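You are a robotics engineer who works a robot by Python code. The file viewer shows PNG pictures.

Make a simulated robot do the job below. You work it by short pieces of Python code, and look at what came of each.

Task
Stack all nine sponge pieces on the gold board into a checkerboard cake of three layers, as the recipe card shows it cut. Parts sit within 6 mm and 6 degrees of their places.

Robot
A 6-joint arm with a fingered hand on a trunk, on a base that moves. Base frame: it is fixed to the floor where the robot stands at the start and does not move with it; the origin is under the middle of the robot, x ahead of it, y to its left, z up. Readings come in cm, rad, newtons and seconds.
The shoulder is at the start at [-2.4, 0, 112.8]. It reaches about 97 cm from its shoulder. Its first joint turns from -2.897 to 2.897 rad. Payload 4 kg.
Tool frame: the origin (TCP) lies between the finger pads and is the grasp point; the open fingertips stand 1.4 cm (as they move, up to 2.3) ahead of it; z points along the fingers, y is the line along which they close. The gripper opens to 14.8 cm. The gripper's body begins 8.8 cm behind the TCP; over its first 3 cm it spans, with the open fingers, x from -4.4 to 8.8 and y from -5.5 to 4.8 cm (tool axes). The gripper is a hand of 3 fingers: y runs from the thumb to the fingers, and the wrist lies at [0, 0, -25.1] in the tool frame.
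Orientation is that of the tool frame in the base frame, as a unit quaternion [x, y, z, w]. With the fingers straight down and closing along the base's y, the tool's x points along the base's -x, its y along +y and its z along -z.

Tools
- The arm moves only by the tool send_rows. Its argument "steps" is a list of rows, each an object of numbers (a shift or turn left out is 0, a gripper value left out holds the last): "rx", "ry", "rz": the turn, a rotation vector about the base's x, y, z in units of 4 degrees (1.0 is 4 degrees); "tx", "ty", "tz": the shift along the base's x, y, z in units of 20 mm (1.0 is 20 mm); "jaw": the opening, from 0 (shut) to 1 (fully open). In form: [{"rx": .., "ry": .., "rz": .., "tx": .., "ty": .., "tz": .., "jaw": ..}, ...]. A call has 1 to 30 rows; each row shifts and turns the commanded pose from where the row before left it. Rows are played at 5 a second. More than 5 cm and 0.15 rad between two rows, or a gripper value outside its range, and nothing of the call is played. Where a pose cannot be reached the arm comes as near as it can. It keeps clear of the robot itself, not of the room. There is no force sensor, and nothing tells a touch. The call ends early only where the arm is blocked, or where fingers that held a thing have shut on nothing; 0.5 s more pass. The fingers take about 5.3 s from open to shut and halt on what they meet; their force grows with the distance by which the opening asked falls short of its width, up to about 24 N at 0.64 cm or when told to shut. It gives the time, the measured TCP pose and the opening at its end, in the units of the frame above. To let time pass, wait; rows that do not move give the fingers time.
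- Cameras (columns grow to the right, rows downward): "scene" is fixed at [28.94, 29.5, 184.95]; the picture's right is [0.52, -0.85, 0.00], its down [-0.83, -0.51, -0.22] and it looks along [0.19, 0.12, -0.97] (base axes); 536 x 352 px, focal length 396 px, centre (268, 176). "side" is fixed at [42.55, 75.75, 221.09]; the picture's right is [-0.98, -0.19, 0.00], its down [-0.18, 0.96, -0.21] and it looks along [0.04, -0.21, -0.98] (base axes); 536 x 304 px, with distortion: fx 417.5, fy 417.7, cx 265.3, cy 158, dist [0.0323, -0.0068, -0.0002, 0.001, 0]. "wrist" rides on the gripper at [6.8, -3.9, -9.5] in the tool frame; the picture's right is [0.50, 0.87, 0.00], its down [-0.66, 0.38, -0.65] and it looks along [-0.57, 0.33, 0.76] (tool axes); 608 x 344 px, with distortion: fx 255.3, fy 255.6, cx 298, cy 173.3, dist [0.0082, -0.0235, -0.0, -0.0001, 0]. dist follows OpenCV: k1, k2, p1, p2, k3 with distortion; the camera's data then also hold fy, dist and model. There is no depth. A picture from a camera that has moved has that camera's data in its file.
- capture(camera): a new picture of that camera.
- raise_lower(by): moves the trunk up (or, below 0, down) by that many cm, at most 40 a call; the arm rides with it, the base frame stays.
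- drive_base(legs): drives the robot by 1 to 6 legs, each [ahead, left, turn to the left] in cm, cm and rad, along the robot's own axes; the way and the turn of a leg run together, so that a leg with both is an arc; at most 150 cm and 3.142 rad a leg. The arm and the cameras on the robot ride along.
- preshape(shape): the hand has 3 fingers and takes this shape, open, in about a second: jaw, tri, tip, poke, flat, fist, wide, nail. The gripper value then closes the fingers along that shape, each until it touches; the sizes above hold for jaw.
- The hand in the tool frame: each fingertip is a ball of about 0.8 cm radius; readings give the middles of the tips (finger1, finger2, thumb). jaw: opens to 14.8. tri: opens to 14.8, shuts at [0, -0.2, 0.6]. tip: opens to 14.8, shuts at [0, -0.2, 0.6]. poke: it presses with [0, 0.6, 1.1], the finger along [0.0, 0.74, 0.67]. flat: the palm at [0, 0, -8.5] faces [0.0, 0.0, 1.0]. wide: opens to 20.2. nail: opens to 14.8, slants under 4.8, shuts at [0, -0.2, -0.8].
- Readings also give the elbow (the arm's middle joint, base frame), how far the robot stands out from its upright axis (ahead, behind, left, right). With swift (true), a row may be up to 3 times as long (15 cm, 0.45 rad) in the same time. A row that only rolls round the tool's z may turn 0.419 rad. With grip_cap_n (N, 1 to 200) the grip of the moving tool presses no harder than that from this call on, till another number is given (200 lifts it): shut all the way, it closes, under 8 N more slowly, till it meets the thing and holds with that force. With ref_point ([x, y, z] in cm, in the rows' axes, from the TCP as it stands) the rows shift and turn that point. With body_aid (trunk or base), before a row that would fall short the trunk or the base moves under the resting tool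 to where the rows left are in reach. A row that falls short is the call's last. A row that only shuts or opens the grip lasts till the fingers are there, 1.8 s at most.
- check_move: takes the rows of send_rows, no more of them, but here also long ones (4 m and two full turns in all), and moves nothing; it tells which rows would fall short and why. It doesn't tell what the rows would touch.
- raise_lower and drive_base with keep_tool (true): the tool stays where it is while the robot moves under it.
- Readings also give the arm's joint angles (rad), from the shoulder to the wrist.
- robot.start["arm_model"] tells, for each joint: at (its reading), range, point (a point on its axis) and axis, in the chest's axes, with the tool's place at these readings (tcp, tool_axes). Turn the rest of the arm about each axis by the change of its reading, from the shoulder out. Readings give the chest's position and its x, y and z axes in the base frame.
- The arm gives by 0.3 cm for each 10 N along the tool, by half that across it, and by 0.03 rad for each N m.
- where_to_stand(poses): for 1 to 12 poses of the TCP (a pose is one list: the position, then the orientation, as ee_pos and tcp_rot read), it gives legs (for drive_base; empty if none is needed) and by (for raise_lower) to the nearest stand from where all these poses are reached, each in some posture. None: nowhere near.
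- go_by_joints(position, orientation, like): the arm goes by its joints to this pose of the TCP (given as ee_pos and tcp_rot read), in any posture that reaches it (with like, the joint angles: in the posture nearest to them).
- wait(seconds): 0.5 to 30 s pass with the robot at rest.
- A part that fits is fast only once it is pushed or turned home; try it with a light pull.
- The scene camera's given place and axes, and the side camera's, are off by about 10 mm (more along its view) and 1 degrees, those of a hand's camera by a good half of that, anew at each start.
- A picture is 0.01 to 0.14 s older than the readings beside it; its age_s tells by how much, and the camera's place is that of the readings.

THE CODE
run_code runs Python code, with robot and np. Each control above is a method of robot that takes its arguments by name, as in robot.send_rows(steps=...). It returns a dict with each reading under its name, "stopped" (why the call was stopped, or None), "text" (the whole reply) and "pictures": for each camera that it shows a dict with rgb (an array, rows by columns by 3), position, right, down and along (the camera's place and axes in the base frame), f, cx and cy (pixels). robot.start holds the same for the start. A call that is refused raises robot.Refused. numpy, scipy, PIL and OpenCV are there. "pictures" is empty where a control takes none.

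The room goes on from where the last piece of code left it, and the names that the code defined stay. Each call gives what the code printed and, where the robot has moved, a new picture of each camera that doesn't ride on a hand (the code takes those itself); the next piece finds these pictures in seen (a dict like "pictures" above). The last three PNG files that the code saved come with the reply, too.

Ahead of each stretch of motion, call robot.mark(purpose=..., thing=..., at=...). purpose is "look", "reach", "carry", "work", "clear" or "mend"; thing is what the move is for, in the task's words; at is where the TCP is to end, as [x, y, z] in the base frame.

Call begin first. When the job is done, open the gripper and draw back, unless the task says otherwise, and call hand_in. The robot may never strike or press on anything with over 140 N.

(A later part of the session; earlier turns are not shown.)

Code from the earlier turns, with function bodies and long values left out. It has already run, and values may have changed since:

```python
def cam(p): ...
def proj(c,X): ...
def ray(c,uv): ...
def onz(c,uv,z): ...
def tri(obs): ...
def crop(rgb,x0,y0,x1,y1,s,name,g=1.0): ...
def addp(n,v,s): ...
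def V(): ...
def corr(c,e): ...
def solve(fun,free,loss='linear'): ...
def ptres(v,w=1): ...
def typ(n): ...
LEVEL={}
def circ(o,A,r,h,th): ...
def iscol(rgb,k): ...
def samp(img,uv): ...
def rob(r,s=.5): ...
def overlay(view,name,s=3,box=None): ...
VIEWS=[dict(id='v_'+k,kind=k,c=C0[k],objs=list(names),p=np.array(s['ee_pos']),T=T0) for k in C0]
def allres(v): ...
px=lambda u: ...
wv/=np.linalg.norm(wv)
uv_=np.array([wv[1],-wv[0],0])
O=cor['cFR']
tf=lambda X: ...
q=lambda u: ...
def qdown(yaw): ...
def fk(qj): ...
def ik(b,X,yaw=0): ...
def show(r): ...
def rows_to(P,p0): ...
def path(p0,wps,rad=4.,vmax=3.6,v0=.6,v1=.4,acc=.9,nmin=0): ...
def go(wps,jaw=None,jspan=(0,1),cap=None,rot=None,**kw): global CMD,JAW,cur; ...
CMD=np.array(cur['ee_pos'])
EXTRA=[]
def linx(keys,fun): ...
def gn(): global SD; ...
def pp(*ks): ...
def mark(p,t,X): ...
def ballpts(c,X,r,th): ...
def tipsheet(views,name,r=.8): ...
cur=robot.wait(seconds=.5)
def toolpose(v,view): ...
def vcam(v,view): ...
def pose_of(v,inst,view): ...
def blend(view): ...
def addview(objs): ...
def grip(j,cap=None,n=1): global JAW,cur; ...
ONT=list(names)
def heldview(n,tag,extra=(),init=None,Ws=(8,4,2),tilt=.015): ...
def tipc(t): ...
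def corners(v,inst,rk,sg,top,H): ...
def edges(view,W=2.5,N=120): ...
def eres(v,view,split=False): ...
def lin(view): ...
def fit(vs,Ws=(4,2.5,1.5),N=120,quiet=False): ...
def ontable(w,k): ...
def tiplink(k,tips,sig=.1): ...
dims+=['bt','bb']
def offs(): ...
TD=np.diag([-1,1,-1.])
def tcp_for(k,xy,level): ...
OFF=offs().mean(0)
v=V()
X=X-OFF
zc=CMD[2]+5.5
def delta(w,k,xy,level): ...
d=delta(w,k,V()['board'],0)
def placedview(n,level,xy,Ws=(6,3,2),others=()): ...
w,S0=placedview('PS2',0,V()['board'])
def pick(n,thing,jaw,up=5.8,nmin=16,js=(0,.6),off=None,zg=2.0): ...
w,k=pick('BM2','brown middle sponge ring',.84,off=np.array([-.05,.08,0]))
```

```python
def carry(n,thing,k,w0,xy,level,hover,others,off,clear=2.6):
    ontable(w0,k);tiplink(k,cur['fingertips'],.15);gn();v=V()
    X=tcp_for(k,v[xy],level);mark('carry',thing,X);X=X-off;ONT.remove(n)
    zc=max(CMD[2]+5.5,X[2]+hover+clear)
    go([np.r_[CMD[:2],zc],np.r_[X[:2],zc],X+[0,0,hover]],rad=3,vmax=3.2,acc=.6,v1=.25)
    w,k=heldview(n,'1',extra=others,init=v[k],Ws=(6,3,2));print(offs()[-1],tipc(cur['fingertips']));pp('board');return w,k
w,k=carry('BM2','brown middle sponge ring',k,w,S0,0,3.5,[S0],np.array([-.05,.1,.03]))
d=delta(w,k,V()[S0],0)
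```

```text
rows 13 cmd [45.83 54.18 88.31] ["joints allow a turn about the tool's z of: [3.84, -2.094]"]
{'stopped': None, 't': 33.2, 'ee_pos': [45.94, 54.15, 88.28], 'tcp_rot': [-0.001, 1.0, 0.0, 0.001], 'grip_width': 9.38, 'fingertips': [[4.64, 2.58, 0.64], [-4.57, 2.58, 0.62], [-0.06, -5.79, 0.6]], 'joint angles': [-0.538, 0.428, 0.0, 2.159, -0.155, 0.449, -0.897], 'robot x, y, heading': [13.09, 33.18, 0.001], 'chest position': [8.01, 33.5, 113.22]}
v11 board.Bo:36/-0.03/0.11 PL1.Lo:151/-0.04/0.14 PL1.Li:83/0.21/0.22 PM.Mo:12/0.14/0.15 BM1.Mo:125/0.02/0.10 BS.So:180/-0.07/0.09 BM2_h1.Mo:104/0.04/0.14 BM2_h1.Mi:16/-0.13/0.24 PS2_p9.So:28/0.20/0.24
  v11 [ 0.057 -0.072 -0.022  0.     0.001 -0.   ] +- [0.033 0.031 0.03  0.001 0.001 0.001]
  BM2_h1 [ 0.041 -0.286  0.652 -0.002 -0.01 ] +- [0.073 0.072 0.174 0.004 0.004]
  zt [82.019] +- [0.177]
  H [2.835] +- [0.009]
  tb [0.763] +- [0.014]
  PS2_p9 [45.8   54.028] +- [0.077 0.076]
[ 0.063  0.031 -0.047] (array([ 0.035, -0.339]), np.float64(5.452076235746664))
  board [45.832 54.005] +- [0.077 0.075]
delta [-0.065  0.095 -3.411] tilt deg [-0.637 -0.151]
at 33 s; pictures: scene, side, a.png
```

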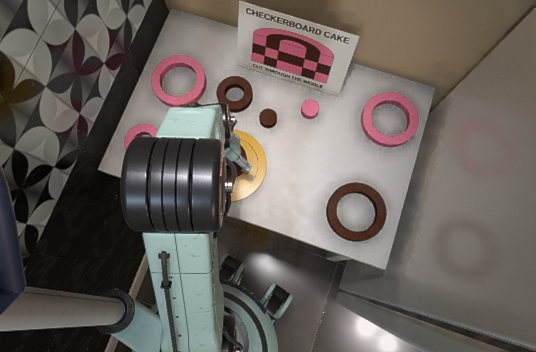

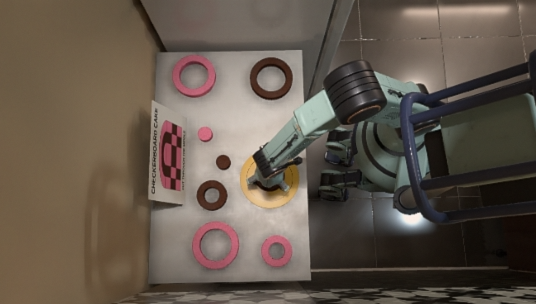

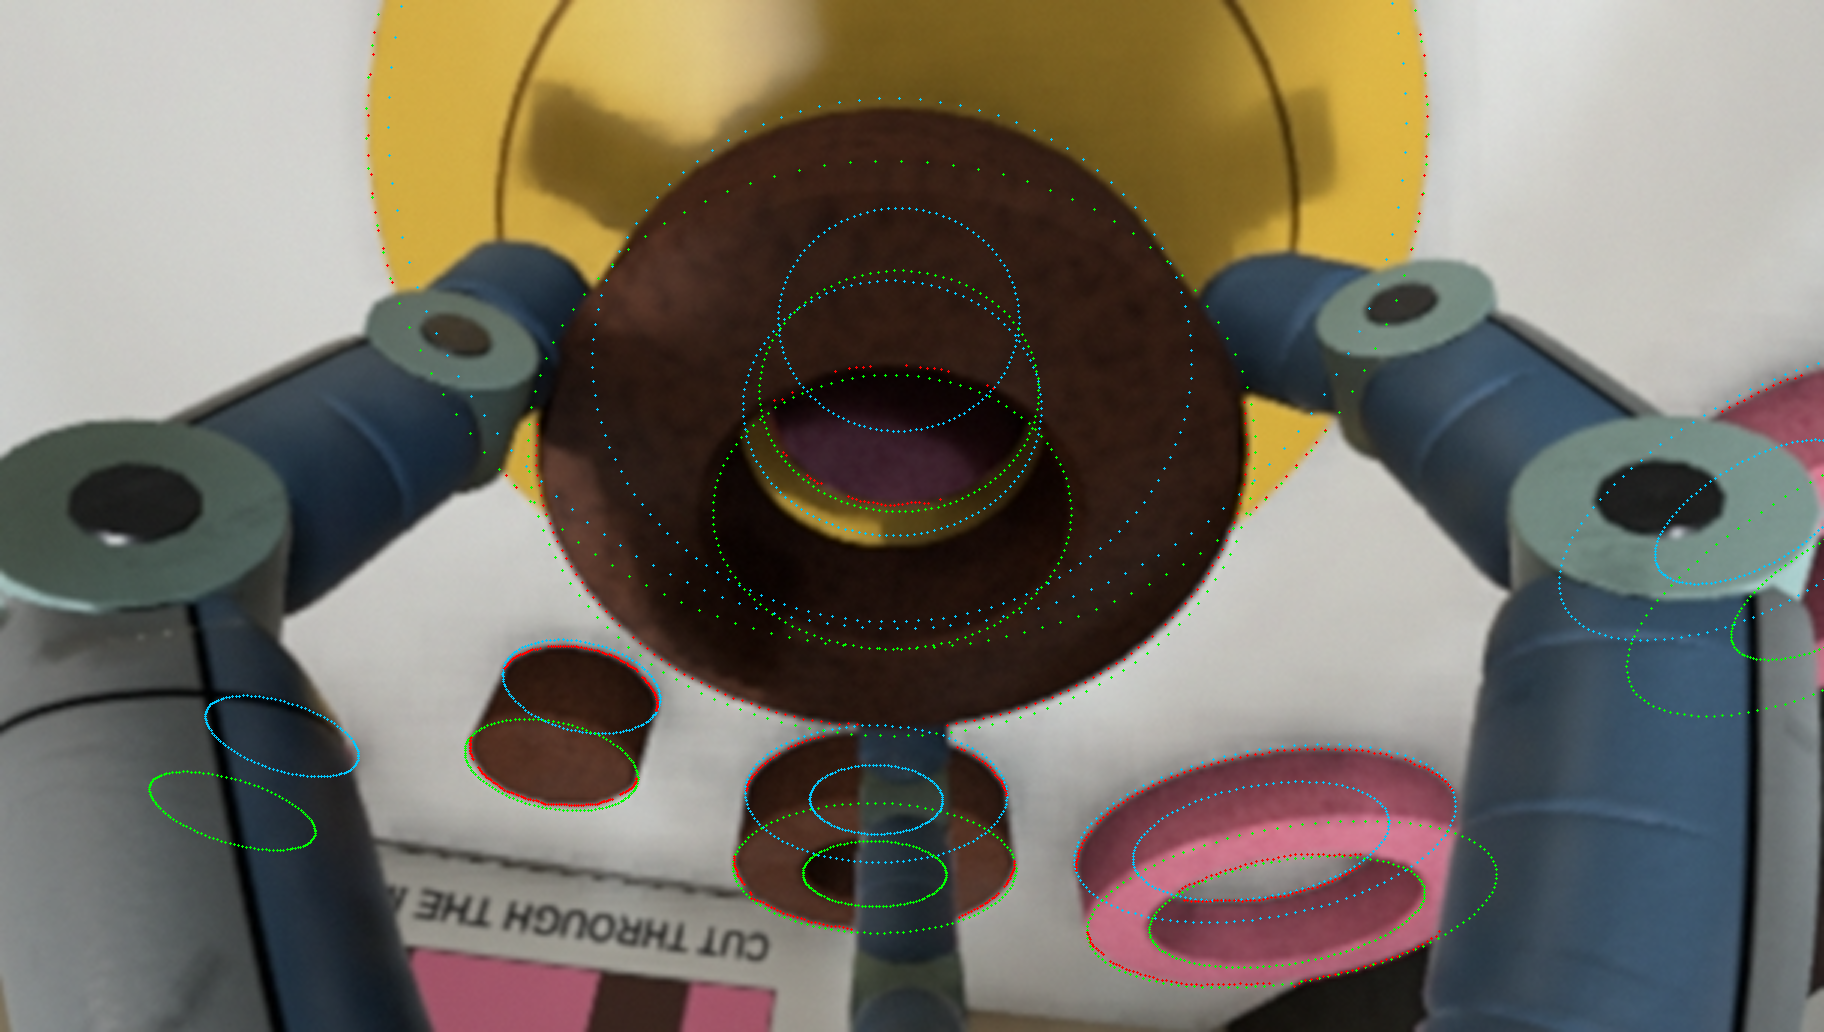

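```python
def iscol(rgb,k):
    r,g,b=rgb[...,0],rgb[...,1],rgb[...,2];h=(g-b)/np.maximum(r-np.minimum(g,b),1)
    if k=='P': return (r>g*1.22)&(h<-.06)&(r>b*1.0)&(r>35)
    if k=='B': return (r>g*1.2)&(h>=-.06)&(h<.52)&(r<195)&(r>10)
    return (r>b*1.12)&(h>.55)&(r>60)&(r>=g)
fit([VIEWS[-2],w],(3,2),N=180);overlay(w,'a.png');pp('BM2_h0',k,S0,*dims);d=delta(w,k,V()[S0],0);print(offs())
```

```text
v10 board.Bo:75/-0.07/0.12 BL.Lo:17/-0.11/0.15 BL.Loc:10/0.19/0.26 BM1.Mo:70/0.01/0.10 BS.So:86/-0.02/0.08 PS1.So:79/-0.03/0.07 BM2_h0.Mo:153/-0.01/0.09 BM2_h0.Moc:13/-0.05/0.26 BM2_h0.Mi:34/-0.18/0.25
v11 board.Bo:37/-0.02/0.13 PL1.Lo:151/-0.03/0.14 PL1.Li:83/0.21/0.22 PM.Mo:12/0.17/0.17 BM1.Mo:125/0.03/0.11 BS.So:180/-0.06/0.09 BM2_h1.Mo:154/-0.03/0.10 BM2_h1.Mi:95/-0.19/0.21 PS2_p9.So:48/0.17/0.34
  BM2_h0 [ 0.001 -0.255  0.646  0.003  0.   ] +- [0.072 0.072 0.174 0.003 0.003]
  BM2_h1 [ 0.002 -0.265  0.647  0.001 -0.003] +- [0.072 0.072 0.174 0.003 0.004]
  PS2_p9 [45.804 54.028] +- [0.077 0.076]
  zt [82.017] +- [0.177]
  H [2.833] +- [0.009]
  tb [0.765] +- [0.014]
  Lo [7.497] +- [0.012]
  Li [5.071] +- [0.011]
  Mo [4.983] +- [0.008]
  Mi [2.549] +- [0.007]
  So [2.457] +- [0.005]
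  Bo [10.] +- [0.017]
  bt [0.207] +- [0.005]
  bb [0.222] +- [0.009]
delta [-0.089  0.079 -3.415] tilt deg [-0.247  0.069]
[[ 0.129  0.092  0.068]
 [ 0.114  0.055 -0.017]
 [-0.03   0.125  0.068]
 [-0.069  0.124  0.002]
 [ 0.258  0.     0.089]
 [ 0.062  0.031 -0.048]]
at 33 s; pictures: a.png
```

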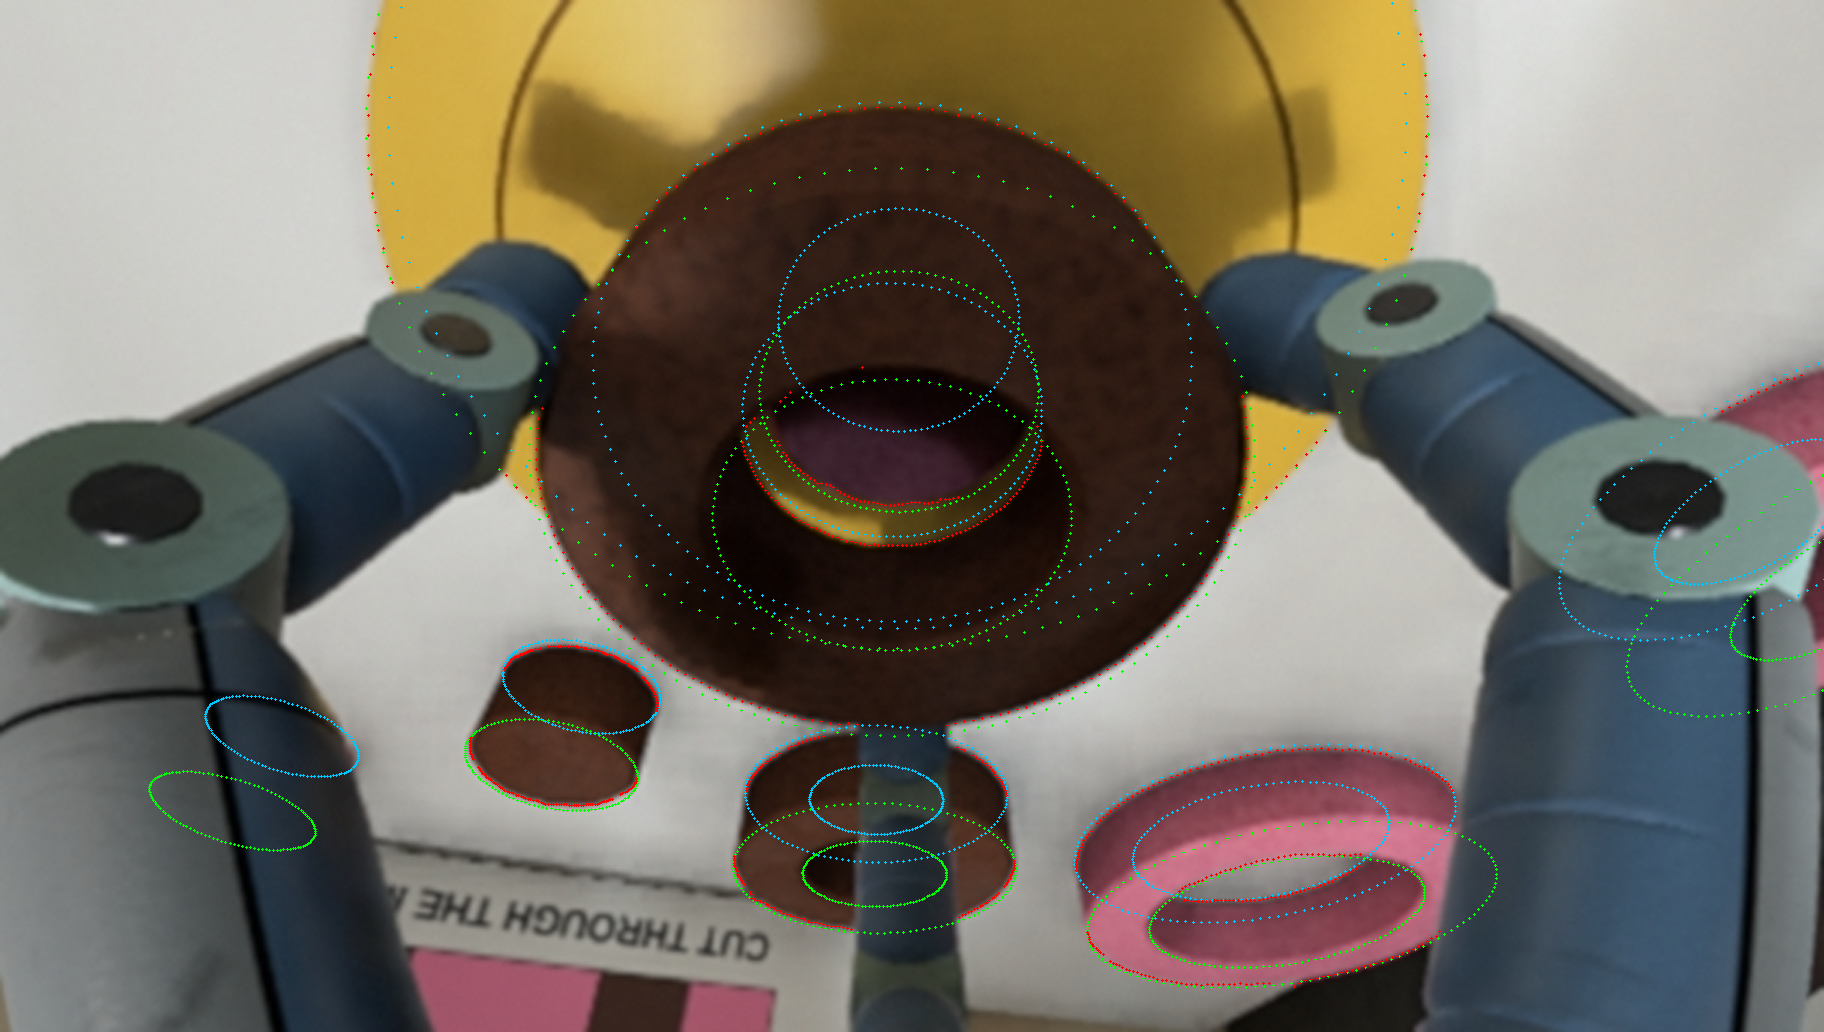

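```python
def lower(n,k,d,xy,level,others,first=.5):
    go([CMD+[d[0],d[1],-first],CMD+d],rad=.15,vmax=.55,v0=.3,v1=.25,acc=.08)
    w,k2=heldview(n,'2',extra=others,init=V()[k],Ws=(6,3,2));print(offs()[-1],'slip',V()[k2]-V()[k]);return w,k2,delta(w,k2,V()[xy],level)
w,k,d=lower('BM2',k,d*[.8,.8,1],S0,0,[])
```

```text
rows 8 cmd [45.76 54.25 84.89] ["joints allow a turn about the tool's z of: [3.84, -2.094]"]
{'stopped': None, 't': 35.1, 'ee_pos': [46.01, 54.44, 84.96], 'tcp_rot': [-0.001, 1.0, 0.0, 0.001], 'grip_width': 9.38, 'fingertips': [[4.64, 2.58, 0.64], [-4.57, 2.58, 0.62], [-0.06, -5.79, 0.6]], 'joint angles': [-0.534, 0.513, 0.0, 2.154, -0.187, 0.368, -0.866], 'robot x, y, heading': [13.09, 33.18, 0.001], 'chest position': [8.0, 33.49, 113.22]}
v12 board.Bo:99/0.03/0.12 PL1.Lo:64/-0.04/0.09 PL1.Li:16/0.00/0.10 BM1.Mo:115/0.02/0.10 BS.So:180/-0.07/0.10 BS.Soc:42/0.05/0.16 BM2_h2.Mo:154/0.01/0.12 BM2_h2.Mi:50/-0.01/0.11 BM2_h2.Mic:37/-0.13/0.28
  v12 [-0.007 -0.068 -0.013 -0.    -0.001  0.   ] +- [0.03  0.031 0.028 0.001 0.001 0.001]
  BM2_h2 [ 0.008 -0.266  0.628  0.004  0.001] +- [0.072 0.071 0.164 0.003 0.003]
  zt [82.018] +- [0.167]
  H [2.832] +- [0.009]
  tb [0.767] +- [0.013]
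[ 0.157  0.107 -0.031] slip [ 0.005 -0.001 -0.021  0.002  0.004]
delta [-0.095 -0.054 -0.033] tilt deg [-0.033  0.163]
at 35 s; pictures: scene, side, a.png
```

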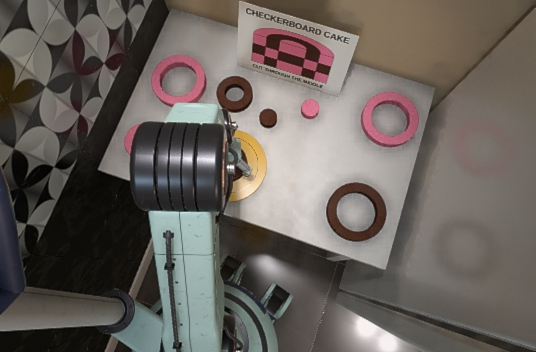

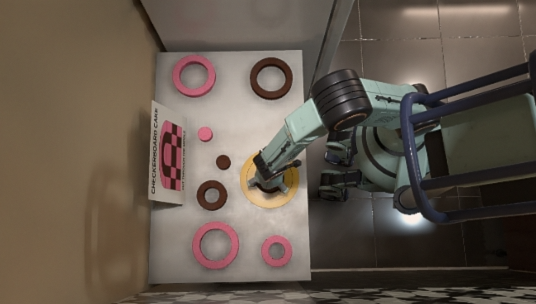

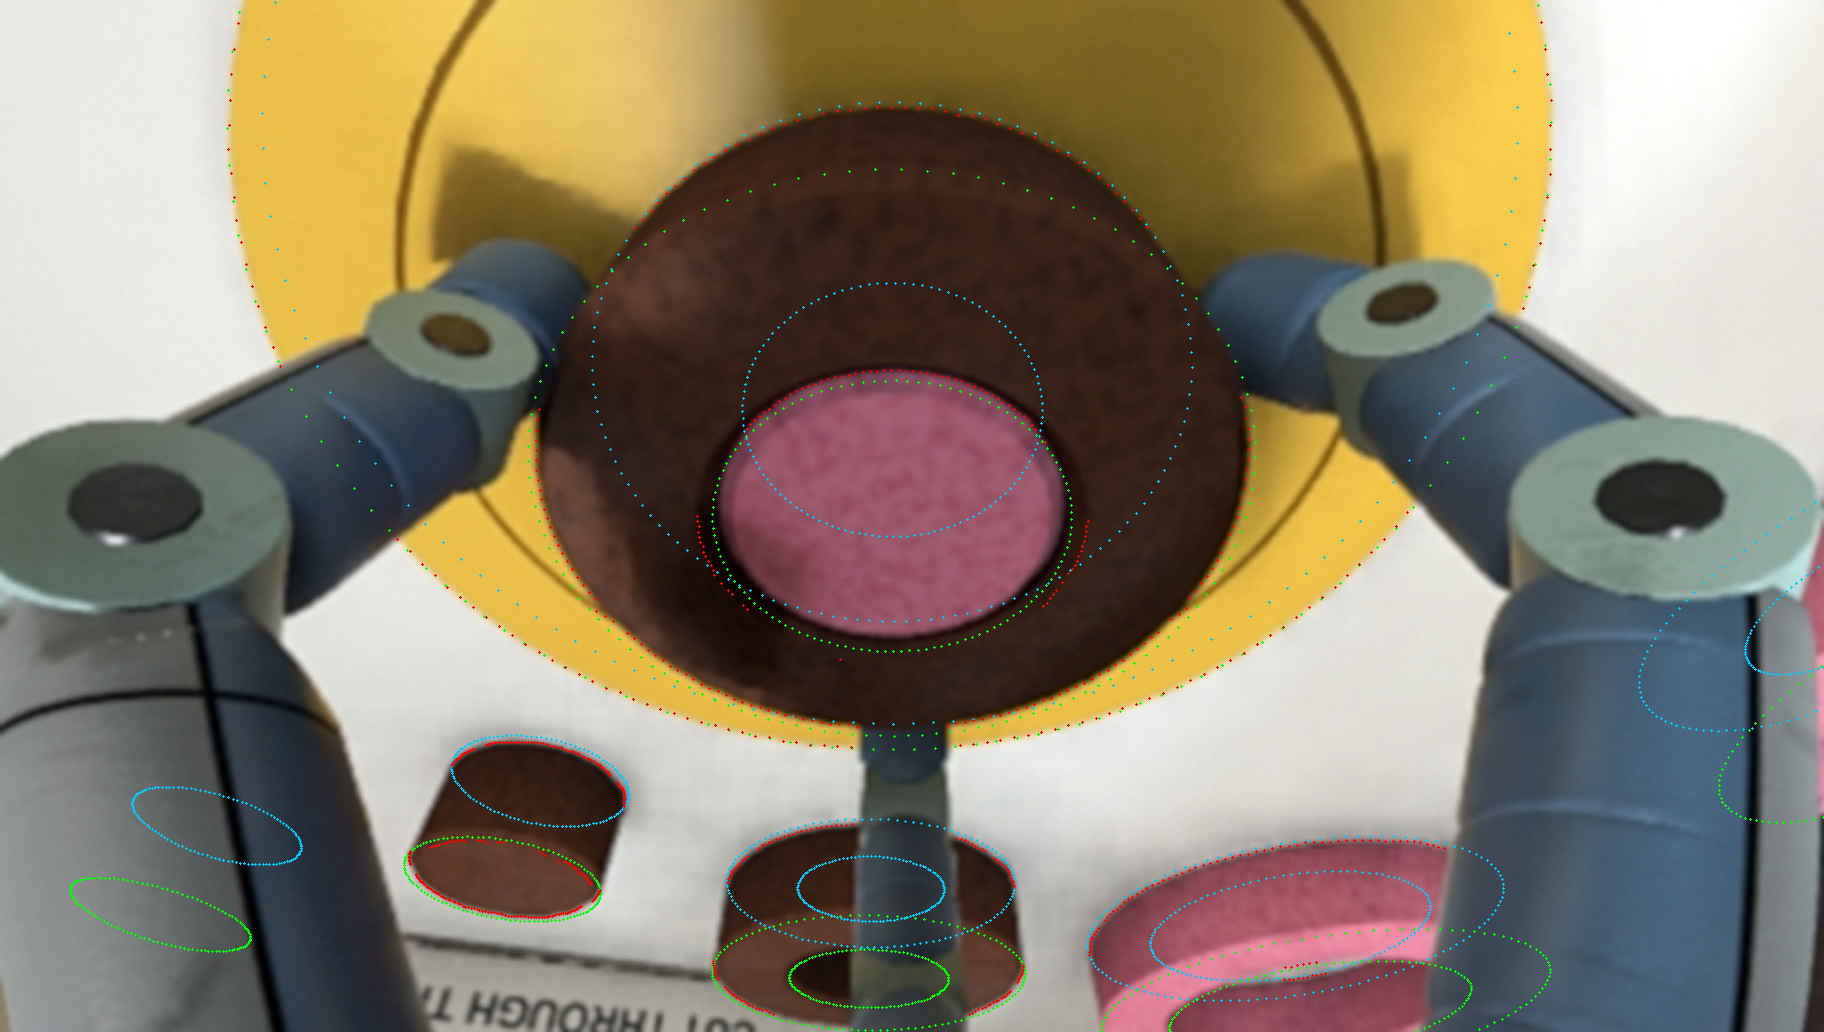

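```python
mark('clear','brown middle sponge ring',CMD+[0,0,5])
grip(.78)
go([CMD+[0,0,5]],jaw=1.,vmax=1.5,acc=.4,nmin=5)
cur=robot.preshape(shape='wide');show(cur);JAW=1.
w,M0=placedview('BM2',0,V()['board'])
v=V();cs={w_['kind']:vcam(v,w_) for w_ in VIEWS[:2]}
print('fridge plane',(tf(onz(cs['scene'],px((1398,748)),84)[0])+tf(np.r_[v['BL'],84]))/2,(tf(onz(cs['scene'],px((1448,440)),84)[0])+tf(np.r_[v['PL2'],84]))/2,tf(np.r_[v['PL2'],84]))
X=np.r_[v['PL2'],84.];print(robot.check_move(steps=rows_to(path(CMD,[X+[0,0,7],X]),CMD))['text'])
```

```text
{'stopped': None, 't': 36.4, 'ee_pos': [46.01, 54.45, 84.96], 'tcp_rot': [0.0, 1.0, 0.0, 0.001], 'grip_width': 11.51, 'fingertips': [[5.66, 3.19, 0.61], [-5.7, 3.2, 0.61], [-0.04, -6.58, 0.58]], 'joint angles': [-0.534, 0.513, 0.0, 2.154, -0.187, 0.368, -0.866], 'robot x, y, heading': [13.09, 33.18, 0.001], 'chest position': [8.0, 33.49, 113.22]}
["joints allow a turn about the tool's z of: [3.84, -2.094]"]
rows 6 cmd [45.76 54.25 89.89] ["joints allow a turn about the tool's z of: [3.84, -2.094]"]
{'stopped': None, 't': 37.9, 'ee_pos': [45.9, 54.24, 89.98], 'tcp_rot': [0.0, 1.0, 0.0, 0.001], 'grip_width': 14.77, 'fingertips': [[6.99, 4.16, 0.63], [-7.13, 4.09, 0.54], [-0.02, -8.14, 0.58]], 'joint angles': [-0.541, 0.389, 0.0, 2.159, -0.145, 0.485, -0.906], 'robot x, y, heading': [13.09, 33.18, 0.001], 'chest position': [7.99, 33.49, 113.22]}
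{'stopped': None, 't': 38.8, 'ee_pos': [45.92, 54.24, 89.95], 'tcp_rot': [0.0, 1.0, 0.0, 0.001], 'grip_width': 20.21, 'fingertips': [[9.48, 5.48, -1.11], [-9.46, 5.49, -1.12], [-0.05, -10.79, -1.29]], 'joint angles': [-0.541, 0.389, 0.0, 2.159, -0.145, 0.485, -0.906], 'robot x, y, heading': [13.09, 33.18, 0.001], 'chest position': [8.0, 33.49, 113.22]}
v13 board.Bo:119/-0.02/0.12 PL1.Lo:174/0.04/0.17 PL1.Li:97/0.12/0.17 PM.Mo:75/-0.02/0.11 BM1.Mo:161/-0.01/0.08 BS.So:180/-0.08/0.13 PS1.So:137/-0.01/0.14 BM2_p13.Mo:180/0.06/0.17 BM2_p13.Moc:8/-0.18/0.18 BM2_p13.Mi:62/-0.04/0.16 BM2_p13.Mic:48/-0.15/0.26
  BM2_p13 [45.936 54.113] +- [0.076 0.074]
  board [45.847 54.012] +- [0.075 0.074]
  zt [82.022] +- [0.166]
  tb [0.773] +- [0.012]
  H [2.836] +- [0.008]
fridge plane [11.148 -3.355 84.   ] [38.463 -3.244 84.   ] [38.358  9.302 84.   ]
every row is in reach
fingertips at the last pose, as now bent (base frame): [[69.4, 29.1, 85.0], [88.4, 29.1, 85.0], [78.9, 12.7, 85.2]]
at 39 s; pictures: scene, side, a.png
```

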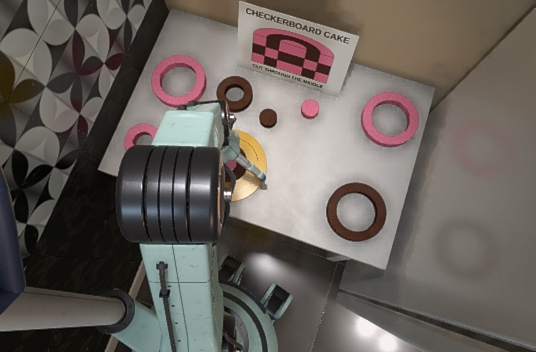

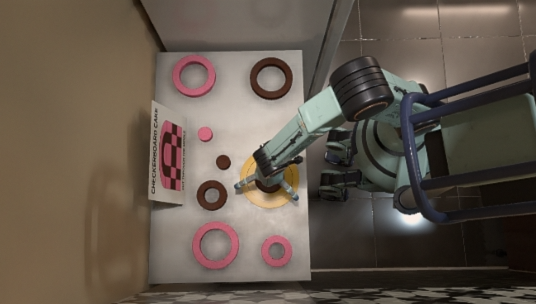

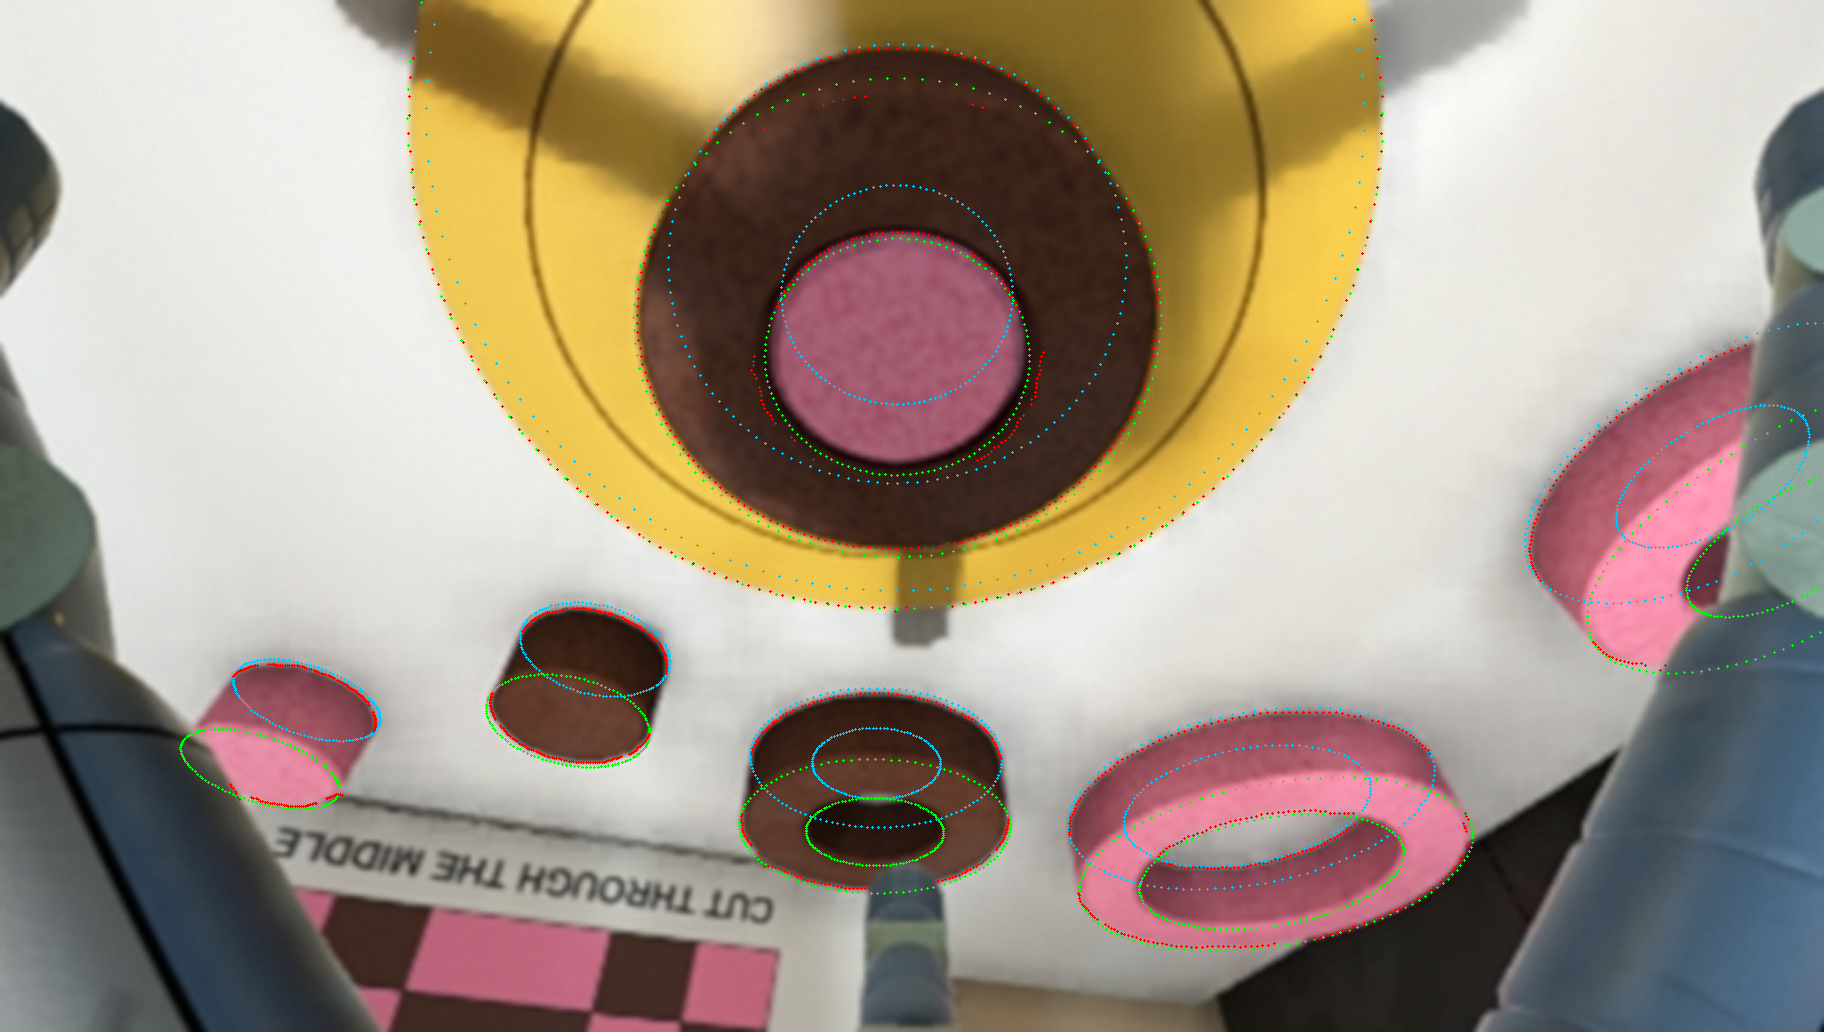

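```python
ft=lambda u,w_,z:np.r_[(O+u*uv_+w_*wv)[:2],z]
v=V();X=np.r_[v['PL2'],84.];mark('reach','large pink sponge ring',X);X=X-[.12,.05,0]
go([ft(28,18,91),X+[0,0,7],X+[0,0,3.2]],jaw=.845,jspan=(0,.5),rad=5,vmax=3.4,acc=.7)
w=addview(ONT);fit([w],(6,3,2),N=180);overlay(w,'a.png');pp('PL2',w['id']);print(offs()[-1])
```

```text
rows 18 cmd [78.67 23.45 87.2 ] ["joints allow a turn about the tool's z of: [4.712, -1.222]"]
{'stopped': None, 't': 42.8, 'ee_pos': [78.98, 23.57, 87.3], 'tcp_rot': [0.0, 1.0, 0.0, 0.001], 'grip_width': 17.08, 'fingertips': [[8.06, 4.64, -0.05], [-8.14, 4.73, -0.03], [-0.02, -9.26, -0.1]], 'joint angles': [0.148, 1.042, 0.0, 0.845, 0.021, 1.126, -1.726], 'robot x, y, heading': [13.09, 33.18, 0.001], 'chest position': [8.01, 33.49, 113.22]}
v14 PL2.Lo:142/-0.03/0.17 PL2.Li:133/-0.02/0.15 PL2.Lic:93/-0.03/0.19
  PL2 [78.817 23.567] +- [0.087 0.086]
  v14 [-0.057 -0.075 -0.008 -0.    -0.001 -0.001] +- [0.045 0.041 0.038 0.001 0.001 0.001]
[0.297 0.073 0.088]
at 43 s; pictures: scene, side, a.png
```

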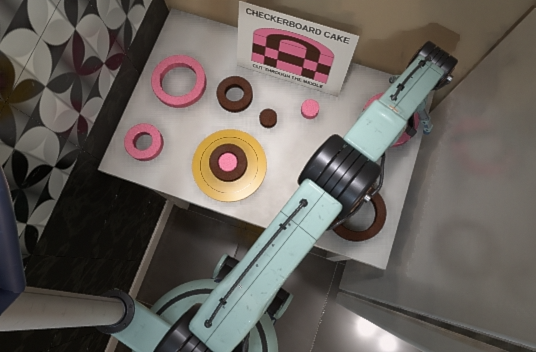

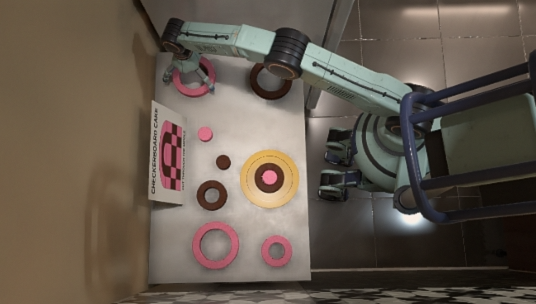

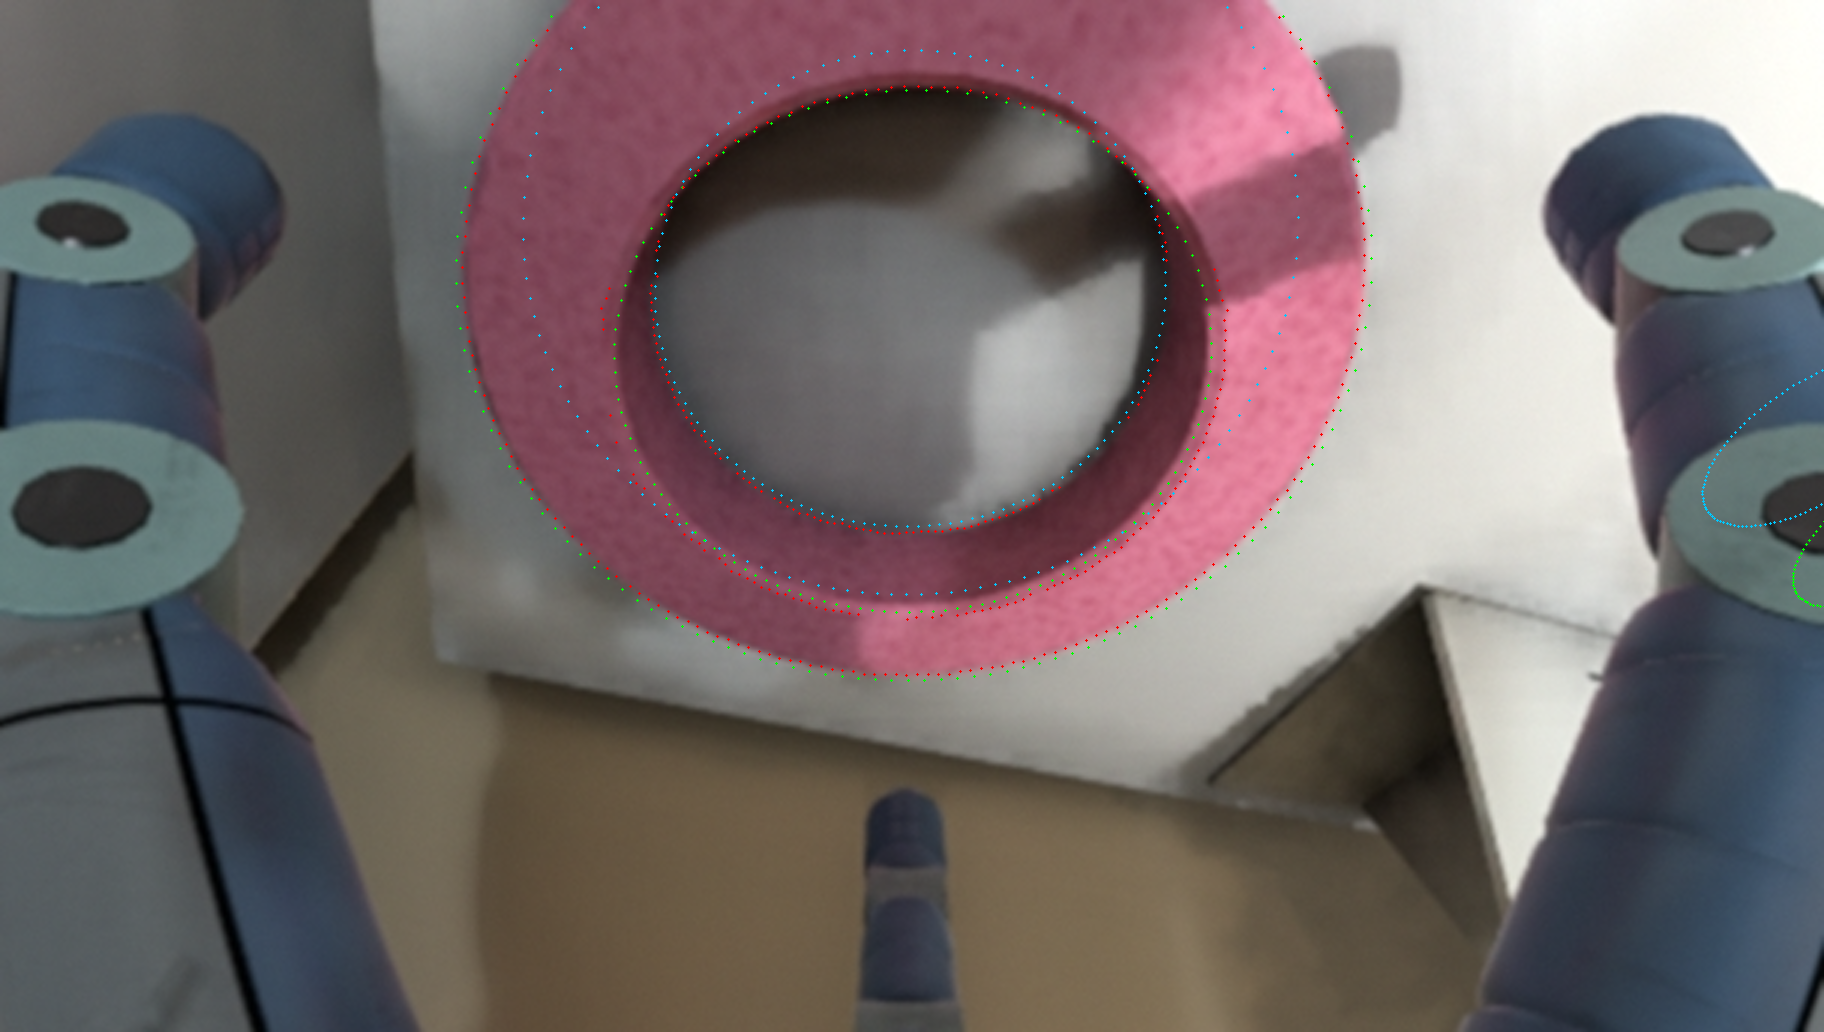

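```python
v=V();go([np.r_[v['PL2'],v['zt'][0]+1.9]-offs()[-1]],vmax=1.5,acc=.5)
grip(0,8)
w,k=heldview('PL2','0',init=[0,0,.5,0,0]);print(tipc(cur['fingertips']),offs()[-1])
```

```text
rows 4 cmd [78.52 23.49 83.84] ["joints allow a turn about the tool's z of: [4.712, -1.222]"]
{'stopped': None, 't': 44.1, 'ee_pos': [78.57, 23.67, 83.79], 'tcp_rot': [-0.001, 1.0, 0.0, 0.001], 'grip_width': 17.08, 'fingertips': [[8.06, 4.64, -0.05], [-8.14, 4.73, -0.03], [-0.02, -9.26, -0.1]], 'joint angles': [0.147, 1.082, 0.0, 0.867, 0.023, 1.061, -1.726], 'robot x, y, heading': [13.09, 33.18, 0.001], 'chest position': [8.01, 33.49, 113.22]}
{'stopped': None, 't': 45.7, 'ee_pos': [78.58, 23.67, 83.84], 'tcp_rot': [-0.001, 1.0, 0.0, 0.001], 'grip_width': 14.66, 'fingertips': [[6.98, 3.95, 0.65], [-7.08, 4.08, 0.61], [0.04, -8.25, 0.51]], 'joint angles': [0.147, 1.082, 0.0, 0.866, 0.023, 1.063, -1.728], 'robot x, y, heading': [13.09, 33.18, 0.001], 'chest position': [8.0, 33.5, 113.22]}
["joints allow a turn about the tool's z of: [4.712, -1.222]"]
v15 PL2_h0.Lo:93/-0.07/0.15 PL2_h0.Li:112/-0.10/0.17 PL2_h0.Lic:81/-0.02/0.13
  v15 [-0.  0.  0. -0. -0.  0.] +- [0.07  0.07  0.07  0.002 0.002 0.002]
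  PL2_h0 [-0.07  -0.1    0.403  0.003  0.001] +- [0.072 0.071 0.156 0.002 0.002]
  zt [82.021] +- [0.158]
  H [2.835] +- [0.008]
  tb [0.773] +- [0.012]
(array([-0.088, -0.103]), np.float64(8.147781922884814)) [ 0.06   0.137 -0.   ]
at 46 s; pictures: scene, side, a.png
```

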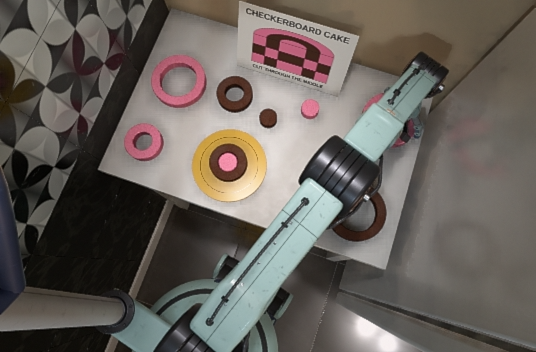

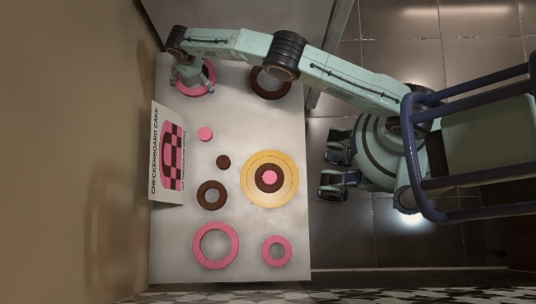

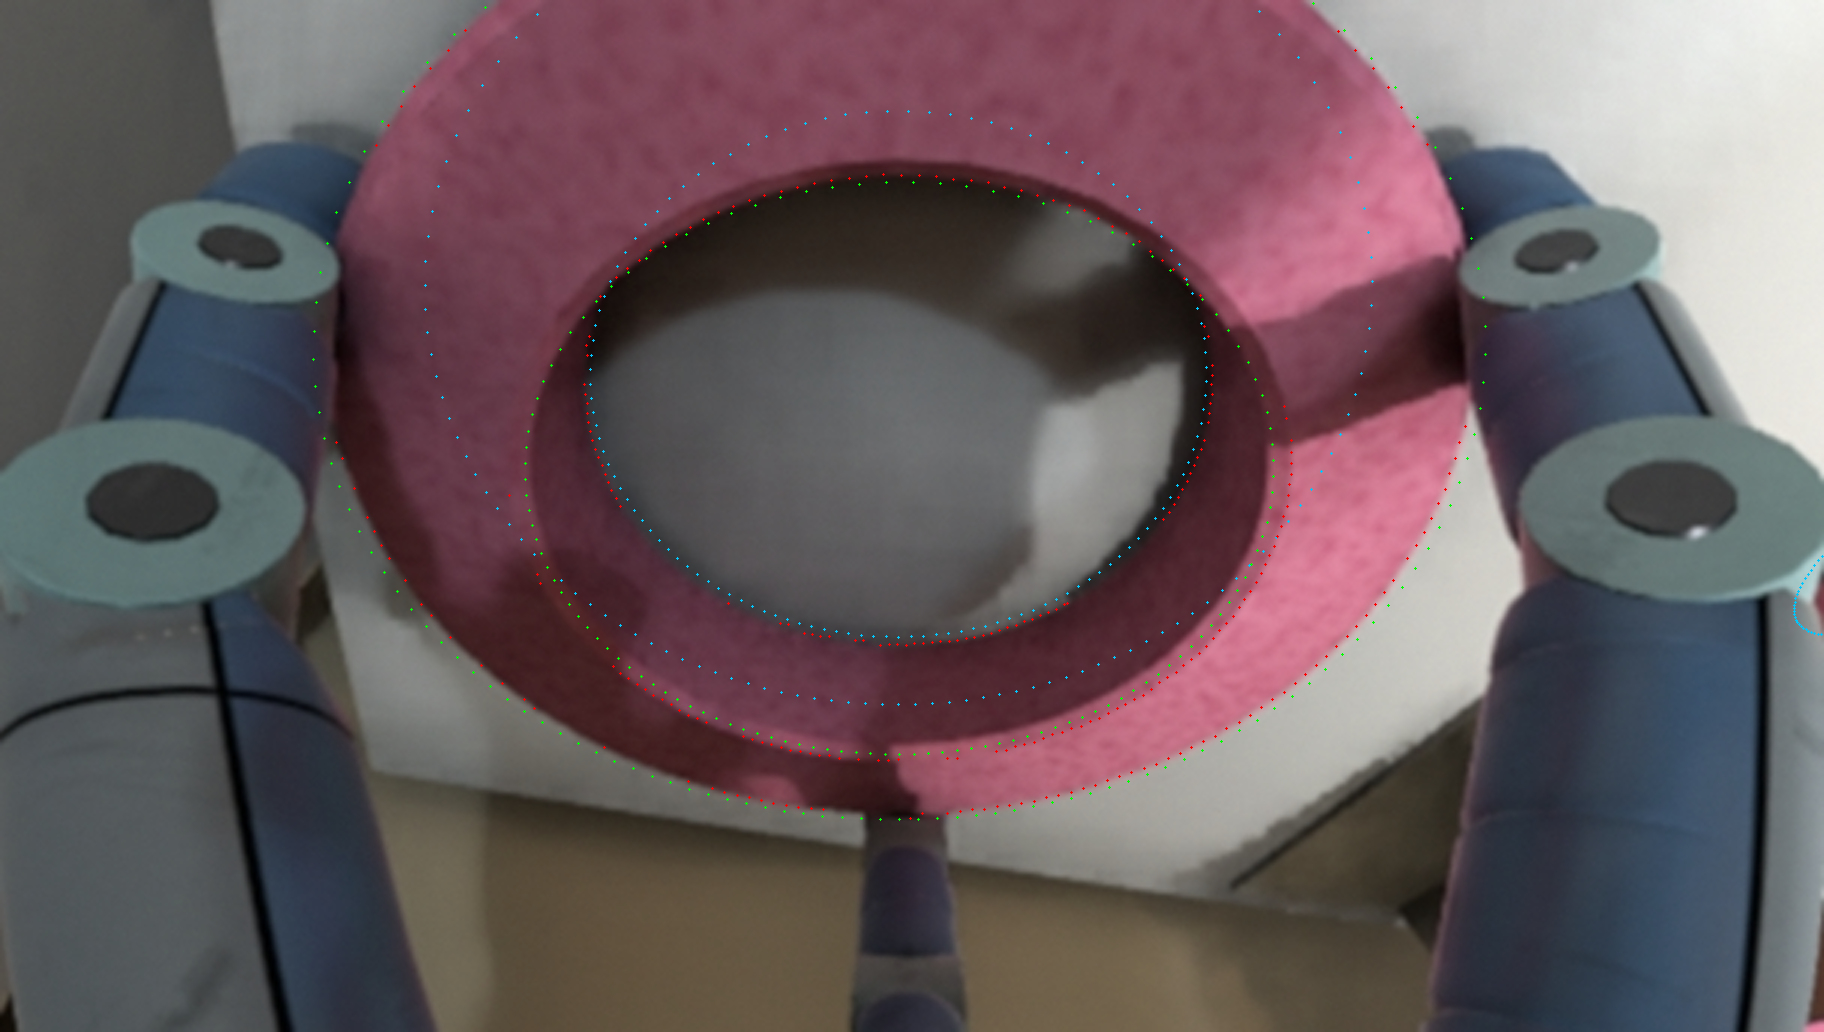

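```python
def carry(n,thing,k,w0,xy,level,hover,others,off,clear=2.6,via=()):
    ontable(w0,k);tiplink(k,cur['fingertips'],.15);gn();v=V()
    X=tcp_for(k,v[xy],level);mark('carry',thing,X);X=X-off;ONT.remove(n)
    zc=max(CMD[2]+6,X[2]+hover+clear)
    go([np.r_[CMD[:2],zc]]+[ft(a,b,zc) for a,b in via]+[np.r_[X[:2],zc],X+[0,0,hover]],rad=3,vmax=3.2,acc=.6,v1=.25)
    w,k2=heldview(n,'1',extra=others,init=v[k],Ws=(6,3,2));print(offs()[-1],'slip',V()[k2]-V()[k]);pp('board');return w,k2
w,k=carry('PL2','large pink sponge ring',k,w,M0,0,3.5,[M0],np.array([.05,.08,0]),via=[(28,18)])
d=delta(w,k,V()[M0],0)
```

```text
rows 21 cmd [45.81 54.14 88.11] ["joints allow a turn about the tool's z of: [3.84, -2.094]"]
{'stopped': None, 't': 50.4, 'ee_pos': [46.02, 54.34, 87.89], 'tcp_rot': [0.0, 1.0, 0.0, 0.001], 'grip_width': 14.48, 'fingertips': [[6.89, 3.91, 0.61], [-6.98, 4.06, 0.59], [-0.02, -8.25, 0.49]], 'joint angles': [-0.538, 0.436, 0.0, 2.155, -0.157, 0.443, -0.895], 'robot x, y, heading': [13.09, 33.18, 0.001], 'chest position': [8.0, 33.49, 113.22]}
v16 board.Bo:11/-0.15/0.15 PL1.Lo:148/0.04/0.12 PL1.Li:80/0.16/0.19 BM1.Mo:76/-0.02/0.09 BS.So:96/-0.01/0.10 PS1.So:16/1.04/1.04 PL2_h1.Lo:125/0.05/0.19 PL2_h1.Li:103/-0.07/0.15 PL2_h1.Lic:94/0.16/0.24 BM2_p13.Mo:89/0.07/0.21 BM2_p13.Mi:18/-0.25/0.38 BM2_p13.Mic:8/0.05/0.24
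  v16 [ 0.035 -0.076 -0.049  0.     0.    -0.001] +- [0.028 0.027 0.025 0.001 0.001 0.001]
  PL2_h1 [-0.075 -0.097  0.384  0.003 -0.001] +- [0.065 0.064 0.149 0.002 0.001]
  zt [82.02] +- [0.15]
  H [2.836] +- [0.008]
  tb [0.775] +- [0.011]
  BM2_p13 [45.943 54.12 ] +- [0.068 0.067]
[ 0.177  0.142 -0.132] slip [-0.002  0.004 -0.022 -0.    -0.003]
  board [45.854 54.021] +- [0.068 0.067]
delta [-0.124 -0.062 -3.386] tilt deg [-0.215  0.168]
at 50 s; pictures: scene, side, a.png
```

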